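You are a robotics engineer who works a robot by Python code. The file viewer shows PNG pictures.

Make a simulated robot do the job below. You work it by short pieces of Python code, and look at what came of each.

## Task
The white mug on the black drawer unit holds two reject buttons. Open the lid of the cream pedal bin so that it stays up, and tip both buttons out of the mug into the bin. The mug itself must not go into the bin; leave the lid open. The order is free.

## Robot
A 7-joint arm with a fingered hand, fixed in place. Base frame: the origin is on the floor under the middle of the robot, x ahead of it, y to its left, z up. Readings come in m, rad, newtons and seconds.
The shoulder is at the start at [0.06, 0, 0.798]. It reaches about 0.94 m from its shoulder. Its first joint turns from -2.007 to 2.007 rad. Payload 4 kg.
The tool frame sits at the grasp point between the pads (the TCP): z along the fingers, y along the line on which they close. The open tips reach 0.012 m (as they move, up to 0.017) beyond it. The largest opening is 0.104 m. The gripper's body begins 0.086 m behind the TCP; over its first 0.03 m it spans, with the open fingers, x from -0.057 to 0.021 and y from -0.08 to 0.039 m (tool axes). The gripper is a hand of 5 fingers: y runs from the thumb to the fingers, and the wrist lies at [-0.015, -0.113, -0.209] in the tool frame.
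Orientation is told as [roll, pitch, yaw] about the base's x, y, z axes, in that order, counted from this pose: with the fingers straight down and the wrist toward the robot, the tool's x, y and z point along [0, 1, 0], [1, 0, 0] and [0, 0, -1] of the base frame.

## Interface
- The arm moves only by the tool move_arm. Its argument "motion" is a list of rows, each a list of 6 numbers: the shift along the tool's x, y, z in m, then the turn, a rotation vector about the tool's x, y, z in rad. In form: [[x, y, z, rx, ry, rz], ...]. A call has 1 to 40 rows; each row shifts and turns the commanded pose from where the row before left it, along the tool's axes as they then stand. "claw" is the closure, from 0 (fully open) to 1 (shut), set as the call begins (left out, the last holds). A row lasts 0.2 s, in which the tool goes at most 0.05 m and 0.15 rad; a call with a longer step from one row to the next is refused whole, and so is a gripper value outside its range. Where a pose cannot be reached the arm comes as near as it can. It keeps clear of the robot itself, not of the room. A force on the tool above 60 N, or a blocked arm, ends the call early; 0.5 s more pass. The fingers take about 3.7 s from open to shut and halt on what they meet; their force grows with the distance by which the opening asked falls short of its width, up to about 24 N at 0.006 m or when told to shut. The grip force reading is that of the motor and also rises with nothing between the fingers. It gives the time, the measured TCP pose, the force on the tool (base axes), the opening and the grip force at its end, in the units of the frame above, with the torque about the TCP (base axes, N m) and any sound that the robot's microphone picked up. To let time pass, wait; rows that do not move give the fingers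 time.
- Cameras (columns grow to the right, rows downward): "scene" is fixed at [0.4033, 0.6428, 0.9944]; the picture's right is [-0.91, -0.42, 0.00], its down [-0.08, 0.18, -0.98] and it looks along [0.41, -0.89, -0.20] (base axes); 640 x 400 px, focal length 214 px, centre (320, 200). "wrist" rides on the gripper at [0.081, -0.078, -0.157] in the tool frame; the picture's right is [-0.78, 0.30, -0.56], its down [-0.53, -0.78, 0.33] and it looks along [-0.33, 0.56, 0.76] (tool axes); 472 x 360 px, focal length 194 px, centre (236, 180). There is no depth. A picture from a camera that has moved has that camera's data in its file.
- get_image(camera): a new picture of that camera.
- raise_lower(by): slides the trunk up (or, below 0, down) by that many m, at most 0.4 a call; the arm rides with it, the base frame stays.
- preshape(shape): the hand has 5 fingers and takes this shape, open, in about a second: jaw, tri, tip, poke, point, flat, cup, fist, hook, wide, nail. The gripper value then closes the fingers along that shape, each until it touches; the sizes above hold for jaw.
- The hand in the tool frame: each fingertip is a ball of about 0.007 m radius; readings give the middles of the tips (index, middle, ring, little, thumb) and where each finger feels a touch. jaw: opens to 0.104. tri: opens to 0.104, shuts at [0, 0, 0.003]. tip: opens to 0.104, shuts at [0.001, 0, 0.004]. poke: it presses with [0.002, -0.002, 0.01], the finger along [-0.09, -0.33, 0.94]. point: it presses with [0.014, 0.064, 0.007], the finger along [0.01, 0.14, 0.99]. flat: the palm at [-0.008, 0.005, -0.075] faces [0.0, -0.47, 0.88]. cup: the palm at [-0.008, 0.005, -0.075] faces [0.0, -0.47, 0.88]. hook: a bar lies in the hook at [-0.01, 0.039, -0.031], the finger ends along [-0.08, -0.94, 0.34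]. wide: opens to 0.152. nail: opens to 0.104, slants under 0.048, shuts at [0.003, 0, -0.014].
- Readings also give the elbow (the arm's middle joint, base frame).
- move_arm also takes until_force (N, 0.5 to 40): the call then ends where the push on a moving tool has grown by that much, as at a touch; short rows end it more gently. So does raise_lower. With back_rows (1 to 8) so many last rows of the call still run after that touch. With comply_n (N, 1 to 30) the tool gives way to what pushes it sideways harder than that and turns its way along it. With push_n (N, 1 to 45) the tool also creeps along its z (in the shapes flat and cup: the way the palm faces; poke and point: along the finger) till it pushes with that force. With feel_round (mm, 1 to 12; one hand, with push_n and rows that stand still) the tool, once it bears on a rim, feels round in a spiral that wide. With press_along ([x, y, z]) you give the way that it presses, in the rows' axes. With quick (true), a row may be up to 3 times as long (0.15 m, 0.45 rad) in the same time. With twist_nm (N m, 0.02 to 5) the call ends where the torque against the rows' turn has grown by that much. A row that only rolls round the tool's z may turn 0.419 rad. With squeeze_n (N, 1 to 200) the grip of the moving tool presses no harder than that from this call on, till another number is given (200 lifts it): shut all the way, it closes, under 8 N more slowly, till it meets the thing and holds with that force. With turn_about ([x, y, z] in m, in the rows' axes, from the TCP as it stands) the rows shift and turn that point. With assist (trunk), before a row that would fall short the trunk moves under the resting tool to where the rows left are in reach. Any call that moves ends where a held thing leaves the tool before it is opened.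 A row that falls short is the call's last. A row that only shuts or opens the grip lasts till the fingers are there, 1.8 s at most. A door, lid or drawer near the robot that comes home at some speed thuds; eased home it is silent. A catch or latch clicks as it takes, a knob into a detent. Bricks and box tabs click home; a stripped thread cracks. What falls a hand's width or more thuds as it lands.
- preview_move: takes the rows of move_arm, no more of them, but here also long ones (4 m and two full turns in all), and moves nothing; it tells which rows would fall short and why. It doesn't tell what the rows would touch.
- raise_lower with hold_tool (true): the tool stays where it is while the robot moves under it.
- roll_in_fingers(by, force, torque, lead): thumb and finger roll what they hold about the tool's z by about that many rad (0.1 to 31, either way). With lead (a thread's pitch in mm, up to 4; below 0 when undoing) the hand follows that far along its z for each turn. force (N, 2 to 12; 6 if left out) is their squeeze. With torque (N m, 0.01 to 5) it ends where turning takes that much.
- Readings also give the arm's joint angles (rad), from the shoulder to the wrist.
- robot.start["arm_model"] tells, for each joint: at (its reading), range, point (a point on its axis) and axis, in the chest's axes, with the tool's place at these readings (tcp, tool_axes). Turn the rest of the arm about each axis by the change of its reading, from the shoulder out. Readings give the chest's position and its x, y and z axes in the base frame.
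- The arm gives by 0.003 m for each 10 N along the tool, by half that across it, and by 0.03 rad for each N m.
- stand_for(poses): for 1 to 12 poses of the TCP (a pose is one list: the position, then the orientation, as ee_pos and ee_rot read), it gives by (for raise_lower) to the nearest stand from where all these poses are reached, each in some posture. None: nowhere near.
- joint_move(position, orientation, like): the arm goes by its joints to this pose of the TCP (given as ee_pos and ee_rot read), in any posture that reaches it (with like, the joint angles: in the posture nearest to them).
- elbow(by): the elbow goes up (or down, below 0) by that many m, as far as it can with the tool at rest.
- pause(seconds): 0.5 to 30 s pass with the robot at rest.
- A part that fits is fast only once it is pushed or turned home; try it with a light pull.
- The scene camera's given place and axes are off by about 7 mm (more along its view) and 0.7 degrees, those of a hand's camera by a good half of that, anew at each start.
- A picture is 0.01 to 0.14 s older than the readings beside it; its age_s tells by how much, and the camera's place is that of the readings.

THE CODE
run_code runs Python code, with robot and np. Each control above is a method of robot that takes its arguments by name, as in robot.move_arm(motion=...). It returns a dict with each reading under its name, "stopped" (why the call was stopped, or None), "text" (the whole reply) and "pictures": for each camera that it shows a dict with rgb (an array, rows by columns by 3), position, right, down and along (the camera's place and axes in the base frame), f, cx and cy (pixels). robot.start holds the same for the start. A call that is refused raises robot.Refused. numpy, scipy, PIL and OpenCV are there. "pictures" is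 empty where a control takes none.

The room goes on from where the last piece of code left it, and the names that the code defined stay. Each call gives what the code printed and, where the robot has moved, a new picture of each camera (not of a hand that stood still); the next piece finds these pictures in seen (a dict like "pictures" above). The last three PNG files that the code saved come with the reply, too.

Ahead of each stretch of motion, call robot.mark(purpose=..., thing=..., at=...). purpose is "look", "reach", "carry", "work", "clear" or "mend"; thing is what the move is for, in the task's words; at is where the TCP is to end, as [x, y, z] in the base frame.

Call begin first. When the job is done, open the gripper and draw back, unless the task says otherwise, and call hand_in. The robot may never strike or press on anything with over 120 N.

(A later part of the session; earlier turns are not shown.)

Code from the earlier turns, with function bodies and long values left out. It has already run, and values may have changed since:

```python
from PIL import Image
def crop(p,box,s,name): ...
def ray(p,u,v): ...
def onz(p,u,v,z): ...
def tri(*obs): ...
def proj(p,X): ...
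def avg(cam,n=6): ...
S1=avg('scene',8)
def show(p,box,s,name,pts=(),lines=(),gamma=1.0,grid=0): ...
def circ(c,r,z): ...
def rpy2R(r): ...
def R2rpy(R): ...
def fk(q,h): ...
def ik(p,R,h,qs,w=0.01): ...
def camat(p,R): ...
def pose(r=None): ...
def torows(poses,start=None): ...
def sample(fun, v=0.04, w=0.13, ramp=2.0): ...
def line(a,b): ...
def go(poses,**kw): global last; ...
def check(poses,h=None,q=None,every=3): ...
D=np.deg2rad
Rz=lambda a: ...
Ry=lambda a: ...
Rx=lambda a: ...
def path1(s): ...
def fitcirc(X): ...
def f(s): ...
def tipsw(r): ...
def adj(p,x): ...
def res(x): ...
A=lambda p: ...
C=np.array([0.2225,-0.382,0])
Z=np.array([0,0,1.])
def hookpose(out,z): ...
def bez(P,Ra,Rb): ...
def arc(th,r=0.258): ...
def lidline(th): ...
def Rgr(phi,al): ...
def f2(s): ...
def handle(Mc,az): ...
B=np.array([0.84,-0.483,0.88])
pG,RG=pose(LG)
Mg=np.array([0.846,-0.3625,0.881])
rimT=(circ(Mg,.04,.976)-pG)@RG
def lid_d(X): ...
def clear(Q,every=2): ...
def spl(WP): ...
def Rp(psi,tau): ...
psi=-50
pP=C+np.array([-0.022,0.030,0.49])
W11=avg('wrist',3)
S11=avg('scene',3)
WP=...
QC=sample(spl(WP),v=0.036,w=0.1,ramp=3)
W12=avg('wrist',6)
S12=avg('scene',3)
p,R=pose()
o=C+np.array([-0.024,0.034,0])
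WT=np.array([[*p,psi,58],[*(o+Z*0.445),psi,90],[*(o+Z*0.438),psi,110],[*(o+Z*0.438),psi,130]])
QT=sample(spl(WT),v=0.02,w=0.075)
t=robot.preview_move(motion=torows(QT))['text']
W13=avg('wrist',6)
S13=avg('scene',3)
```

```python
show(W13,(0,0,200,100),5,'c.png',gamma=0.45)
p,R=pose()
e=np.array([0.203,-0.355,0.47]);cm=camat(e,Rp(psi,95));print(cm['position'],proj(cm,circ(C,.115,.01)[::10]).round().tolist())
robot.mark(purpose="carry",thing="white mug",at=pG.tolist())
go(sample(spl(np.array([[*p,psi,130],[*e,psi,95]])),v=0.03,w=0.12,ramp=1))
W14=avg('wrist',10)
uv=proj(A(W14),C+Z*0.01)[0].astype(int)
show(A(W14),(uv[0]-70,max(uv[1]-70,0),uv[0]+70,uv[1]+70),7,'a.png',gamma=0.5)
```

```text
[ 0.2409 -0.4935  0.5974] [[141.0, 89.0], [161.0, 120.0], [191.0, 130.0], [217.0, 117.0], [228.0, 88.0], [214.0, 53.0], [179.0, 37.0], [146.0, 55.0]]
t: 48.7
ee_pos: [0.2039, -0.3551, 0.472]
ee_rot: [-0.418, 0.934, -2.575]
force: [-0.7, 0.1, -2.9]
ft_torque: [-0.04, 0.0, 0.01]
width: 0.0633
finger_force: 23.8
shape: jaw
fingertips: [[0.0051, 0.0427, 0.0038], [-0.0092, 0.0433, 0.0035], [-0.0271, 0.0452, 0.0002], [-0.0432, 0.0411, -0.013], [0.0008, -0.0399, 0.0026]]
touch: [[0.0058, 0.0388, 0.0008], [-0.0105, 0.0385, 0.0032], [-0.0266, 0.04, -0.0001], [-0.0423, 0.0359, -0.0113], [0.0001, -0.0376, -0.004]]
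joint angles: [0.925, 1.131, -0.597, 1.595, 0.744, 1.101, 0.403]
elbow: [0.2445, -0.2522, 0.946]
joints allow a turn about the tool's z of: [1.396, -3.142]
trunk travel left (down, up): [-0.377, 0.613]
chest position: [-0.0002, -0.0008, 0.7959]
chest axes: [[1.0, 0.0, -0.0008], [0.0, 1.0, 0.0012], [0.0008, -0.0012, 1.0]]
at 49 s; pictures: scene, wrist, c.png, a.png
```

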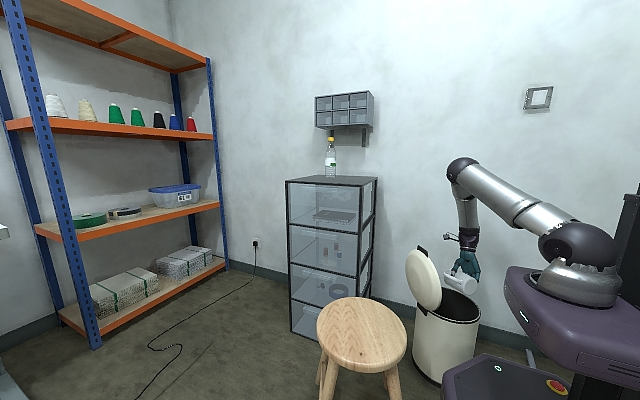

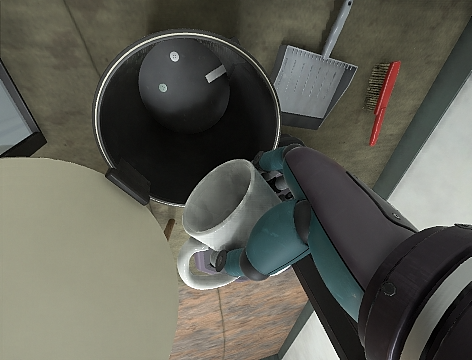

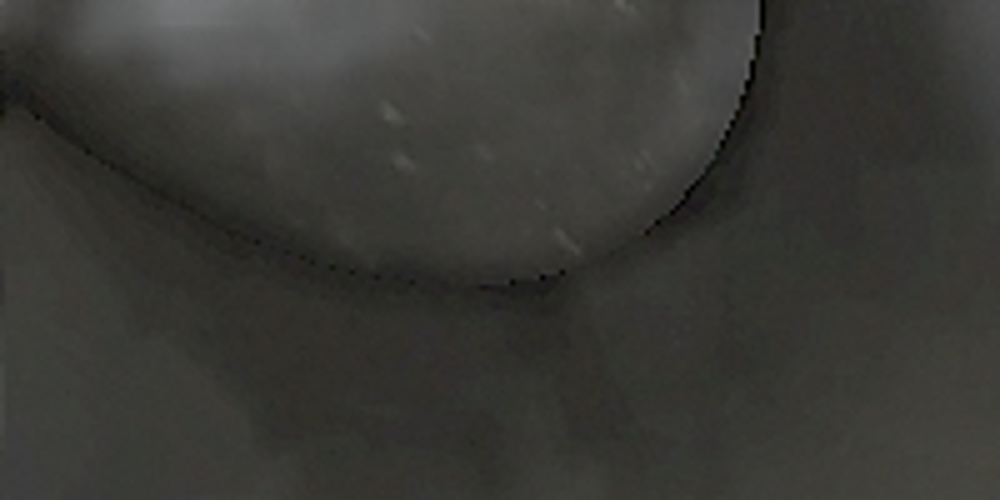

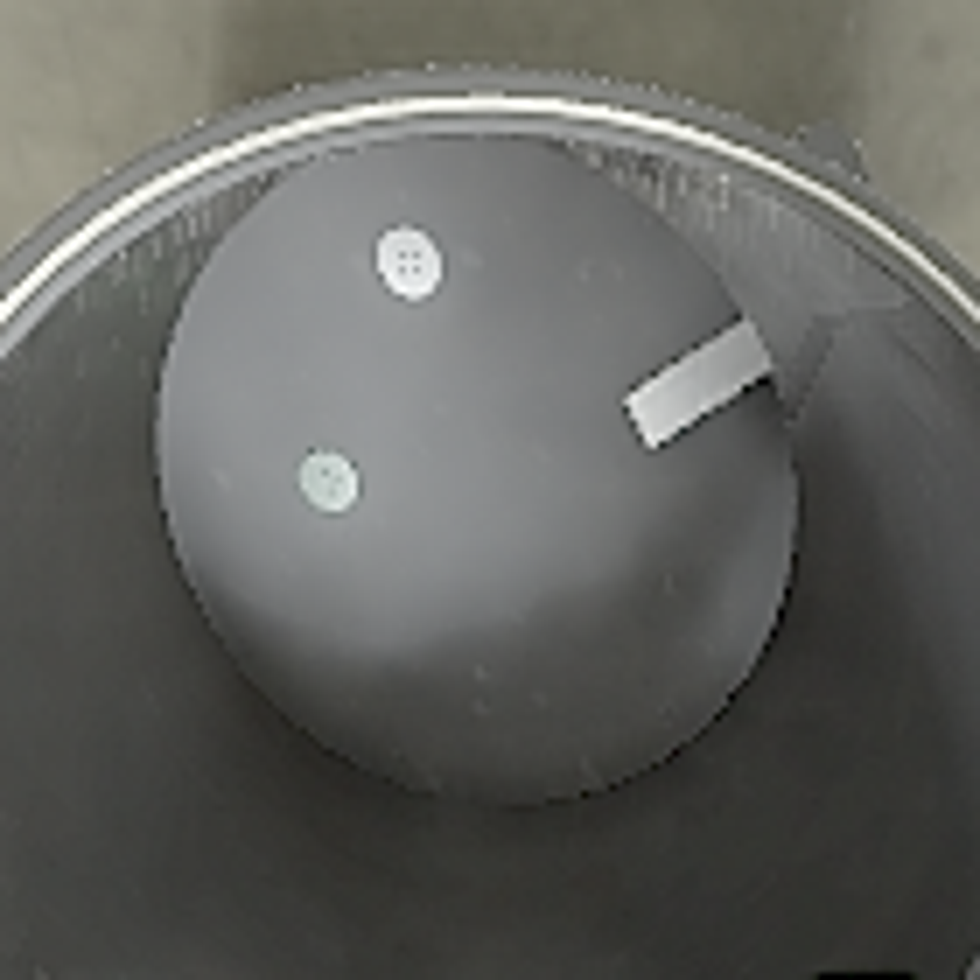

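```python
p,R=pose();pS=pG+np.array([-0.003,0.006,0])
WP=np.array([[*p,psi,95],[0.215,-0.40,0.62,-50,62],[0.30,-0.44,0.79,-47,33],[0.47,-0.415,0.94,-39,11],[0.62,-0.375,0.985,-33,2],[0.78,-0.348,0.98,-30,0],[*(pS+Z*0.014),-30,0]])
Q=sample(spl(WP),v=0.042,w=0.12,ramp=3);clear(Q,3)
t=robot.preview_move(motion=torows(Q))['text'];print(t)
assert t.startswith('every row')
robot.mark(purpose="carry",thing="white mug",at=pS.tolist())
go(Q)
W15=avg('wrist',3);S15=avg('scene',3)
show(W15,(100,60,360,340),4,'a.png')
show(S15,(295,125,385,195),12,'b.png')
```

```text
0 [ 0.204 -0.357  0.479] tilt 93 [ 0.93  1.11 -0.6   1.61  0.75  1.09  0.38] 0.0 lid 0.084 0.086 [0.19] miny -0.52 -0.49 mug z,xmax 0.443 0.26
3 [ 0.207 -0.378  0.544] tilt 78 [ 0.97  0.87 -0.59  1.76  0.84  0.98  0.19] 0.0 lid 0.099 0.1 [0.23] miny -0.49 -0.48 mug z,xmax 0.498 0.26
6 [ 0.219 -0.406  0.642] tilt 58 [ 1.04  0.59 -0.57  1.88  0.98  0.92 -0.03] 0.0 lid 0.125 0.113 [0.3] miny -0.46 -0.47 mug z,xmax 0.582 0.27
9 [ 0.272 -0.436  0.75 ] tilt 39 [ 1.04  0.4  -0.51  1.86  1.13  0.91 -0.12] 0.0 lid 0.14 0.141 [0.37] miny -0.49 -0.45 mug z,xmax 0.683 0.32
12 [ 0.348 -0.436  0.847] tilt 25 [ 0.96  0.27 -0.44  1.82  1.27  0.85 -0.15] 0.0 lid 0.19 0.201 [0.42] miny -0.49 -0.42 mug z,xmax 0.78 0.39
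15 [ 0.442 -0.42   0.925] tilt 13 [ 0.85  0.24 -0.34  1.71  1.39  0.75 -0.16] 0.0 lid 0.271 0.276 [0.46] miny -0.48 -0.4 mug z,xmax 0.861 0.48
18 [ 0.553 -0.393  0.974] tilt 5 [ 0.74  0.31 -0.24  1.55  1.53  0.63 -0.22] 0.0 lid 0.337 0.342 [0.49] miny -0.45 -0.37 mug z,xmax 0.913 0.59
21 [ 0.672 -0.363  0.984] tilt 1 [ 0.62  0.5  -0.17  1.3   1.57  0.5  -0.19] 0.0 lid 0.403 0.365 [0.52] miny -0.42 -0.34 mug z,xmax 0.926 0.7
24 [ 0.794 -0.348  0.978] tilt 0 [ 0.47  0.8  -0.26  0.85  1.39  0.44  0.15] 0.0 lid 0.483 0.37 [0.56] miny -0.4 -0.33 mug z,xmax 0.92 0.83
27 [ 0.851 -0.353  0.953] tilt 0 [ 0.44  1.04 -0.38  0.5   1.27  0.46  0.44] 0.0 lid 0.512 0.328 [0.57] miny -0.41 -0.34 mug z,xmax 0.895 0.88
every row is in reach
fingertips at the last pose, as now bent (base frame): [[0.873, -0.39, 0.957], [0.87, -0.392, 0.941], [0.862, -0.397, 0.926], [0.845, -0.4, 0.914], [0.837, -0.315, 0.952]]
t: 54.9
ee_pos: [0.8519, -0.3514, 0.9509]
ee_rot: [1.308, 0.004, -1.151]
force: [-0.5, 0.4, -3.3]
ft_torque: [0.01, -0.09, -0.03]
width: 0.0638
finger_force: 24.1
shape: jaw
fingertips: [[0.006, 0.0422, 0.0038], [-0.0114, 0.0426, 0.004], [-0.0271, 0.0452, 0.0002], [-0.0432, 0.0411, -0.013], [0.0006, -0.04, 0.0032]]
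touch: [[0.0059, 0.0394, 0.0012], [-0.0102, 0.0387, 0.003], [-0.0272, 0.0398, -0.0009], [-0.0423, 0.0363, -0.0124], [-0.0003, -0.0378, -0.0038]]
joint angles: [0.456, 1.025, -0.318, 0.524, 1.23, 0.443, 0.422]
elbow: [0.3295, -0.1311, 0.978]
joints allow a turn about the tool's z of: [0.0, 0.0]
trunk travel left (down, up): [-0.377, 0.613]
chest position: [0.0015, 0.0002, 0.7962]
chest axes: [[1.0, 0.0001, -0.0024], [-0.0001, 1.0, 0.0007], [0.0024, -0.0007, 1.0]]
at 55 s; pictures: scene, wrist, a.png, b.png
```

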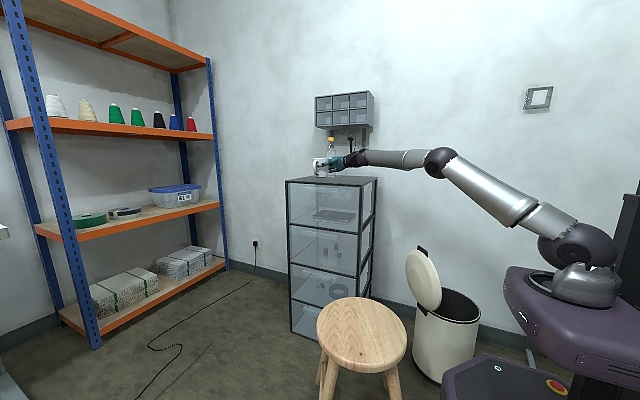

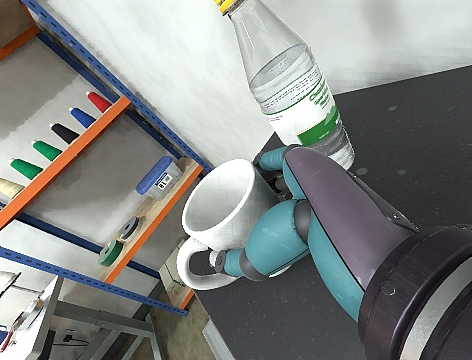

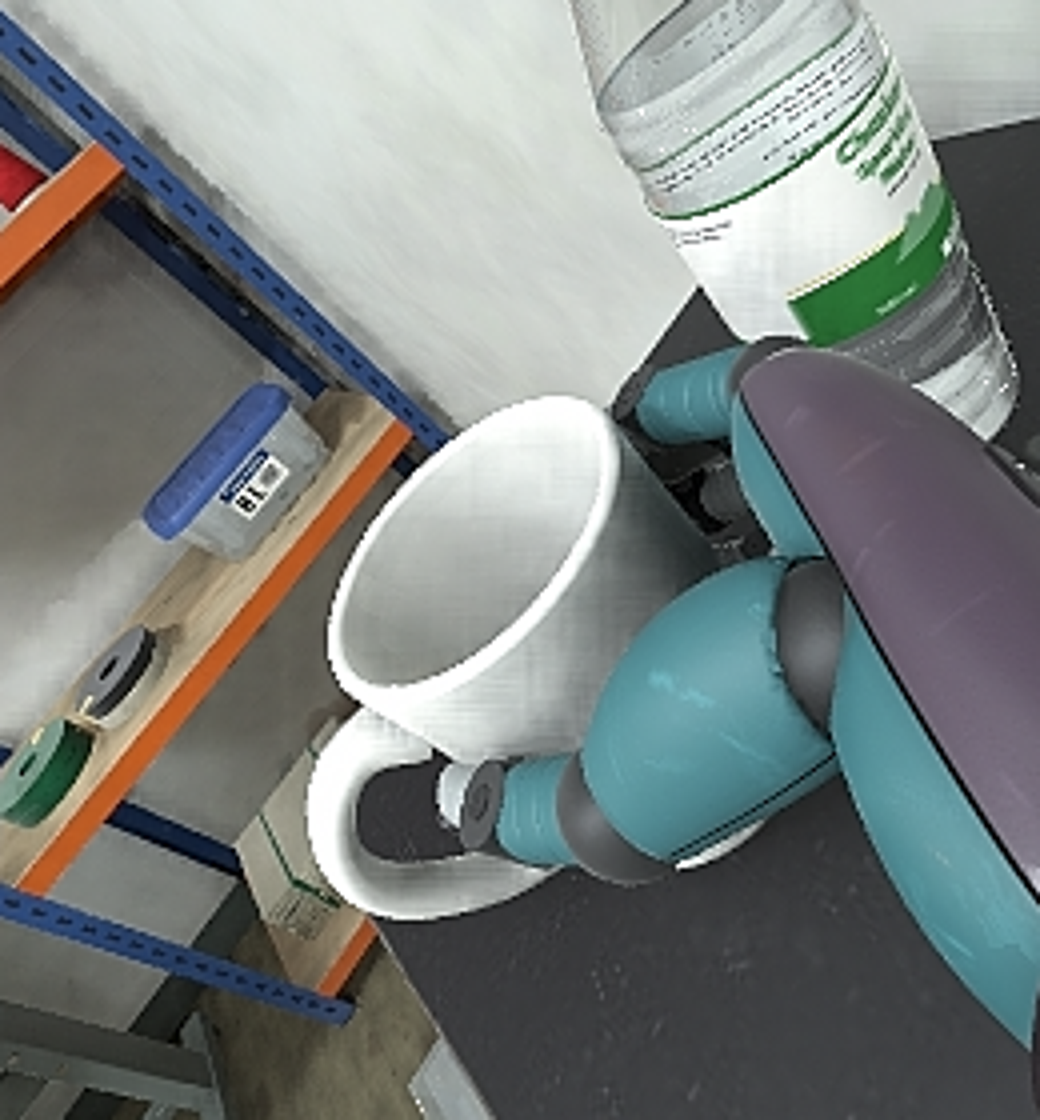

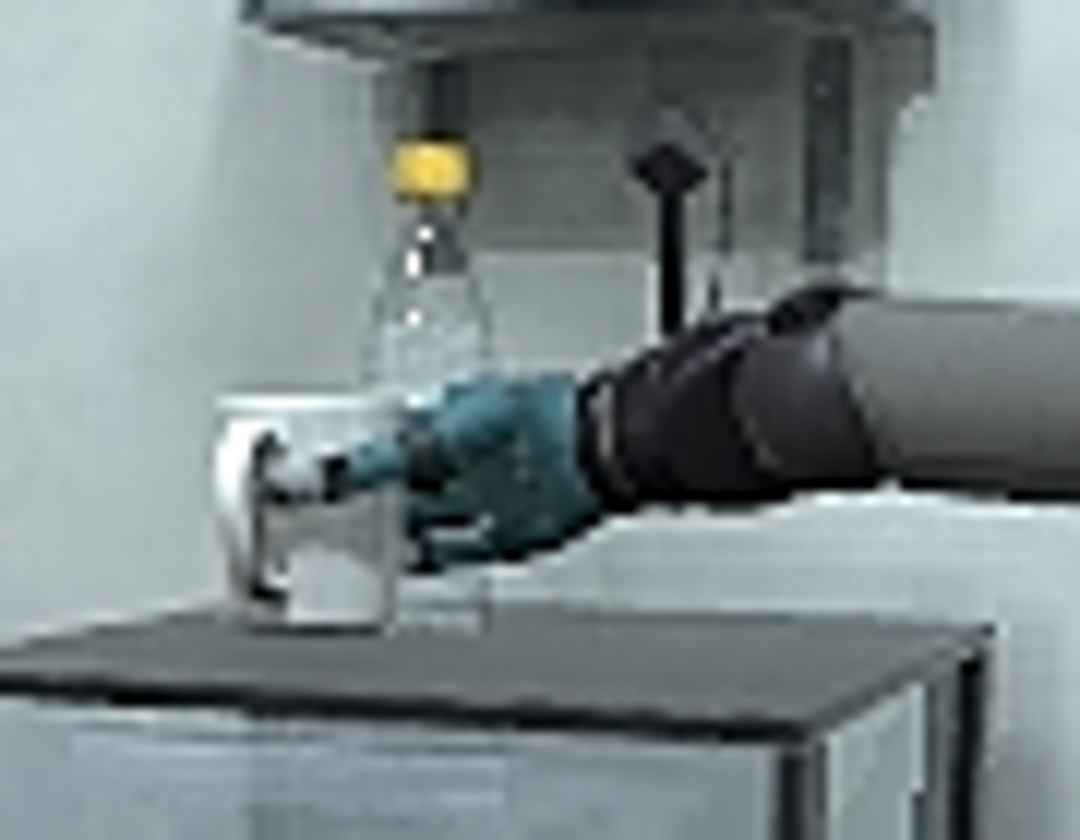

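```python
p,R=pose()
go([(p-Z*d,R) for d in (0.004,0.007,0.009,0.011,0.0125,0.014,0.0155)],until_force=3)
```

```text
t: 57.2
ee_pos: [0.8523, -0.3529, 0.9374]
ee_rot: [1.311, 0.001, -1.154]
force: [-0.6, 1.5, -0.6]
ft_torque: [-0.06, -0.05, 0.02]
width: 0.0638
finger_force: 24.4
shape: jaw
fingertips: [[0.006, 0.0422, 0.0038], [-0.0114, 0.0426, 0.004], [-0.0271, 0.0452, 0.0002], [-0.0432, 0.0411, -0.013], [0.0006, -0.04, 0.0032]]
touch: [[0.0061, 0.0402, 0.0011], [-0.0104, 0.0391, 0.0024], [-0.0269, 0.0397, -0.0014], [-0.0412, 0.036, -0.0115], [0.0, -0.036, -0.0042]]
joint angles: [0.461, 1.025, -0.276, 0.557, 1.26, 0.415, 0.349]
elbow: [0.329, -0.1336, 0.9781]
joints allow a turn about the tool's z of: [0.0, 0.0]
trunk travel left (down, up): [-0.377, 0.613]
chest position: [0.0013, 0.0003, 0.7963]
chest axes: [[1.0, 0.0001, -0.0021], [-0.0001, 1.0, 0.0005], [0.0021, -0.0005, 1.0]]
stopped in row 7: the force on the tool changed by as much as was asked; the commanded pose now lies on the row's line, as far along as the tool got
at 57 s; pictures: scene, wrist
```

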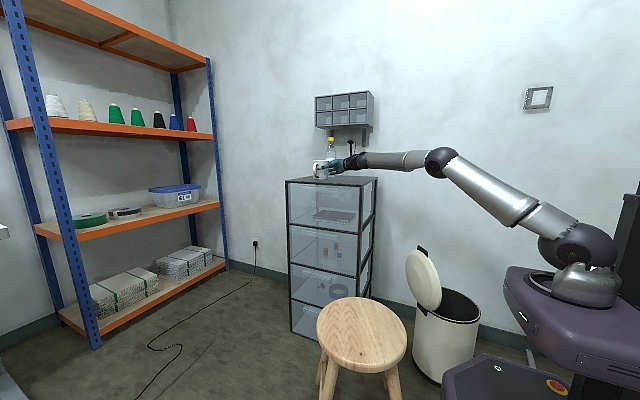

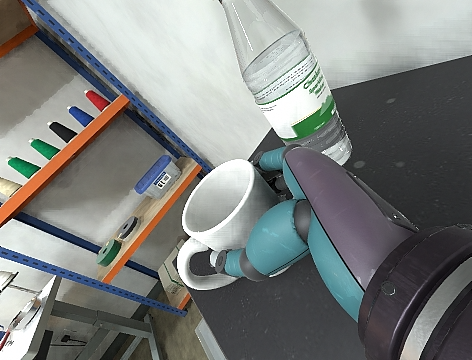

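```python
end=np.array([0.66,-0.37,1.02])
robot.mark(purpose="clear",thing="white mug",at=end.tolist())
last=robot.move_arm(motion=[[0]*6],claw=0);print(last['text'])
ft=np.array(last['fingertips'])
if ft[:3,1].min()>0.054 and ft[4,1]<-0.053:
    p,R=pose()
    go(sample(bez([p,np.array([0.80,-0.368,0.94]),np.array([0.74,-0.372,0.96]),end],R,Rgr(18,15)),v=0.03,ramp=3))
W16=avg('wrist',4);S16=avg('scene',6)
show(A(W16),(60,40,360,340),3,'a.png',lines=[circ(Mg,.04,.976),circ(B,.032,.885)])
im=Image.new('RGB',(1440,810))
for i,s_ in enumerate((S1,S16)):im.paste(Image.fromarray(s_['rgb'].astype(np.uint8)).crop((270,125,510,395)).resize((720,810),Image.BICUBIC),(720*i,0))
im.save('b.png')
```

```text
t: 59.4
ee_pos: [0.8502, -0.3538, 0.9387]
ee_rot: [1.311, 0.002, -1.154]
force: [0.5, 0.1, 0.1]
mean force: [0.13, 0.07, -0.03]
ft_torque: [0.0, -0.01, 0.02]
width: 0.0997
finger_force: 0.1
shape: jaw
fingertips: [[0.0058, 0.0577, 0.003], [-0.0109, 0.0589, 0.0038], [-0.0264, 0.0608, 0.0], [-0.0434, 0.0553, -0.0173], [0.0005, -0.0604, 0.0006]]
joint angles: [0.463, 1.021, -0.274, 0.562, 1.262, 0.417, 0.346]
elbow: [0.3269, -0.1322, 0.9793]
joints allow a turn about the tool's z of: [0.0, 0.0]
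trunk travel left (down, up): [-0.377, 0.613]
chest position: [0.0012, 0.0003, 0.7963]
chest axes: [[1.0, 0.0, -0.002], [0.0, 1.0, 0.0006], [0.002, -0.0006, 1.0]]
t: 62.1
ee_pos: [0.66, -0.3698, 1.0213]
ee_rot: [1.299, 0.003, -1.256]
force: [0.2, 0.0, 0.5]
ft_torque: [-0.01, -0.02, -0.01]
width: 0.0997
finger_force: 0.0
shape: jaw
fingertips: [[0.0058, 0.0577, 0.003], [-0.0109, 0.0589, 0.0038], [-0.0264, 0.0608, 0.0], [-0.0434, 0.0553, -0.0173], [0.0005, -0.0604, 0.0006]]
joint angles: [0.654, 0.429, -0.101, 1.29, 1.41, 0.403, -0.033]
elbow: [0.1777, -0.087, 1.1142]
joints allow a turn about the tool's z of: [0.0, 0.0]
trunk travel left (down, up): [-0.377, 0.613]
chest position: [0.0015, -0.0007, 0.7965]
chest axes: [[1.0, 0.0, -0.0012], [0.0, 1.0, 0.0004], [0.0012, -0.0004, 1.0]]
at 62 s; pictures: scene, wrist, a.png, b.png
```

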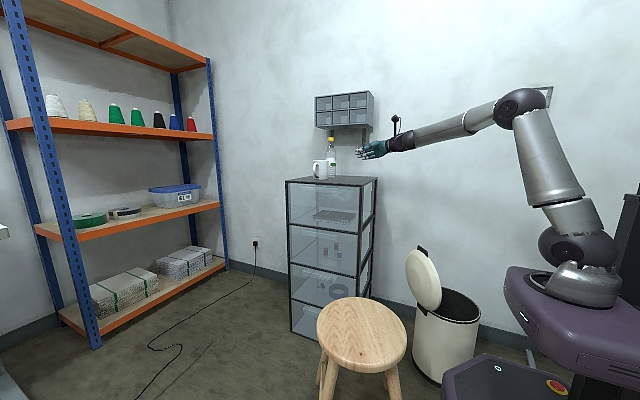

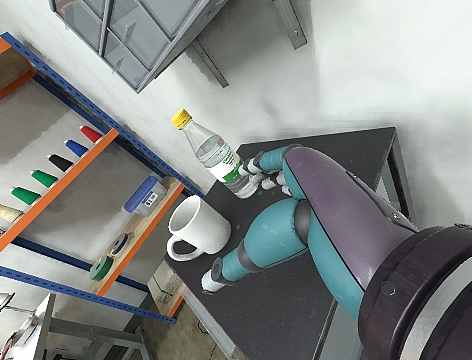

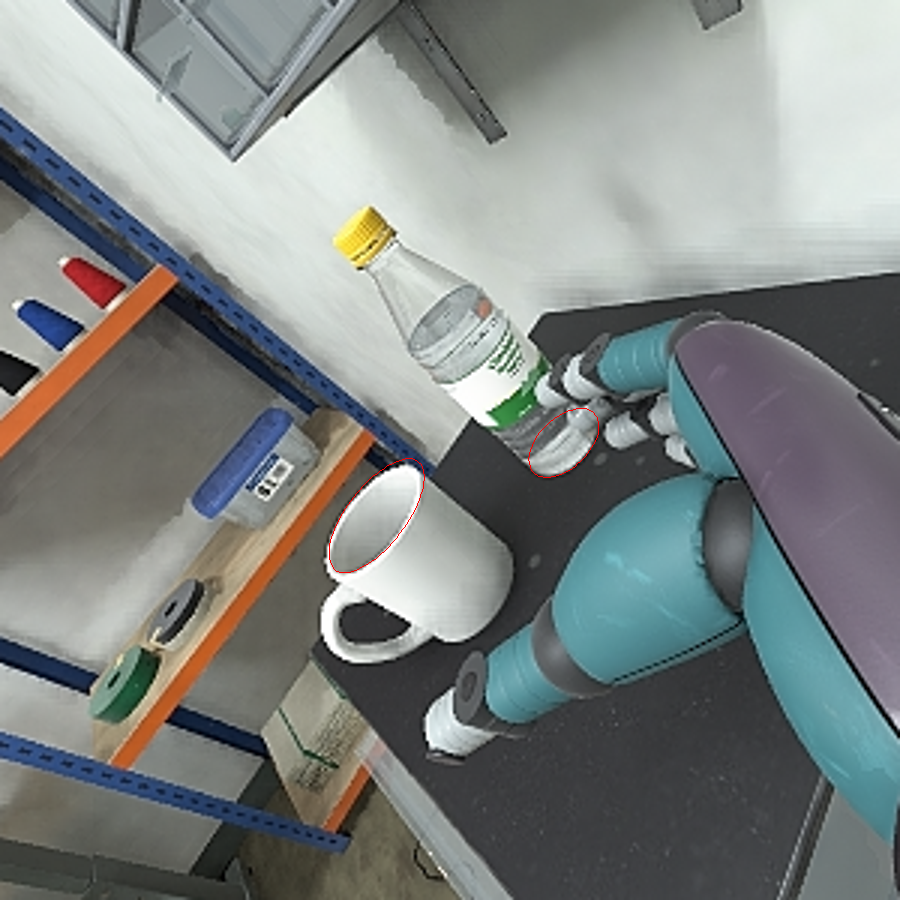

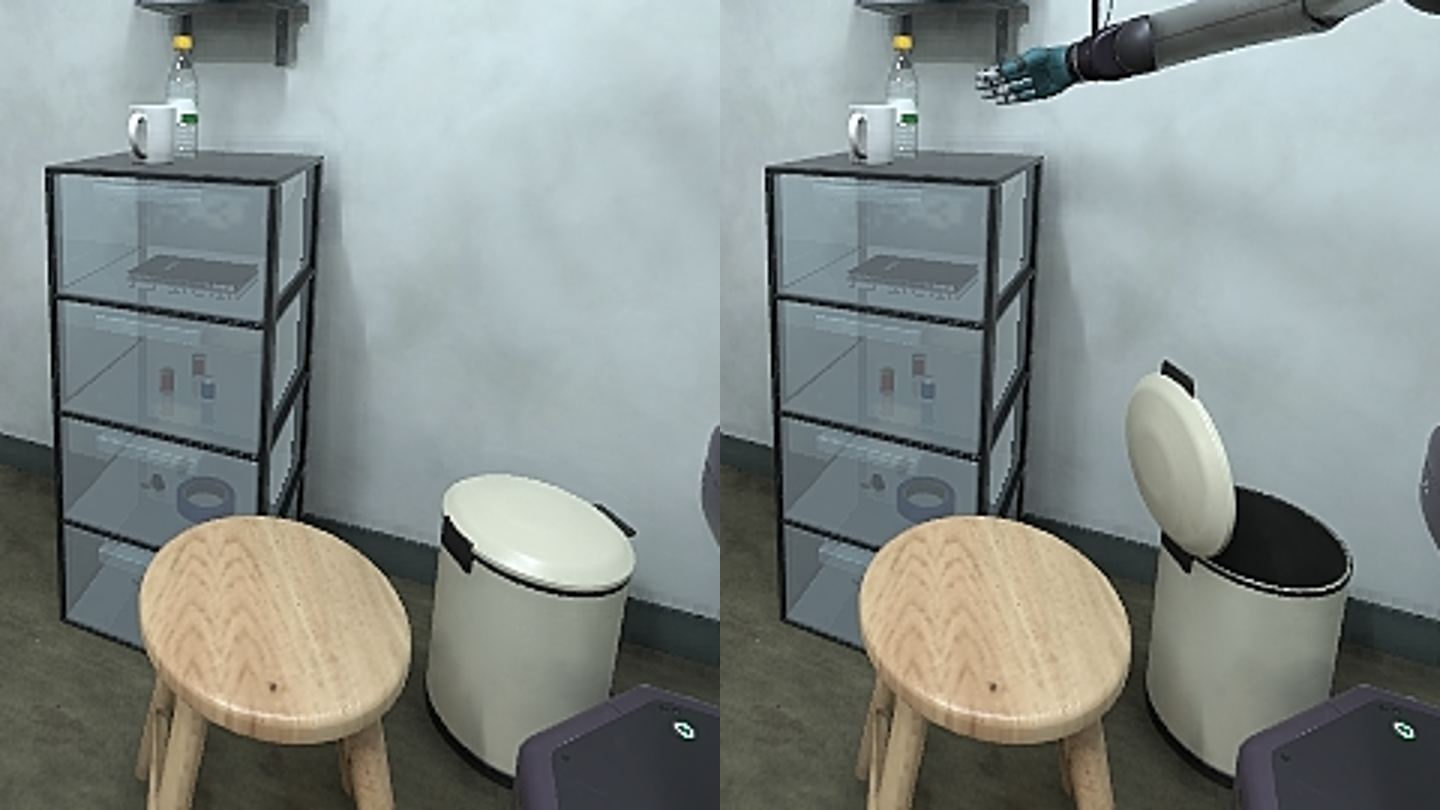

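Request:
hand_in()

```text
Handed in.
```

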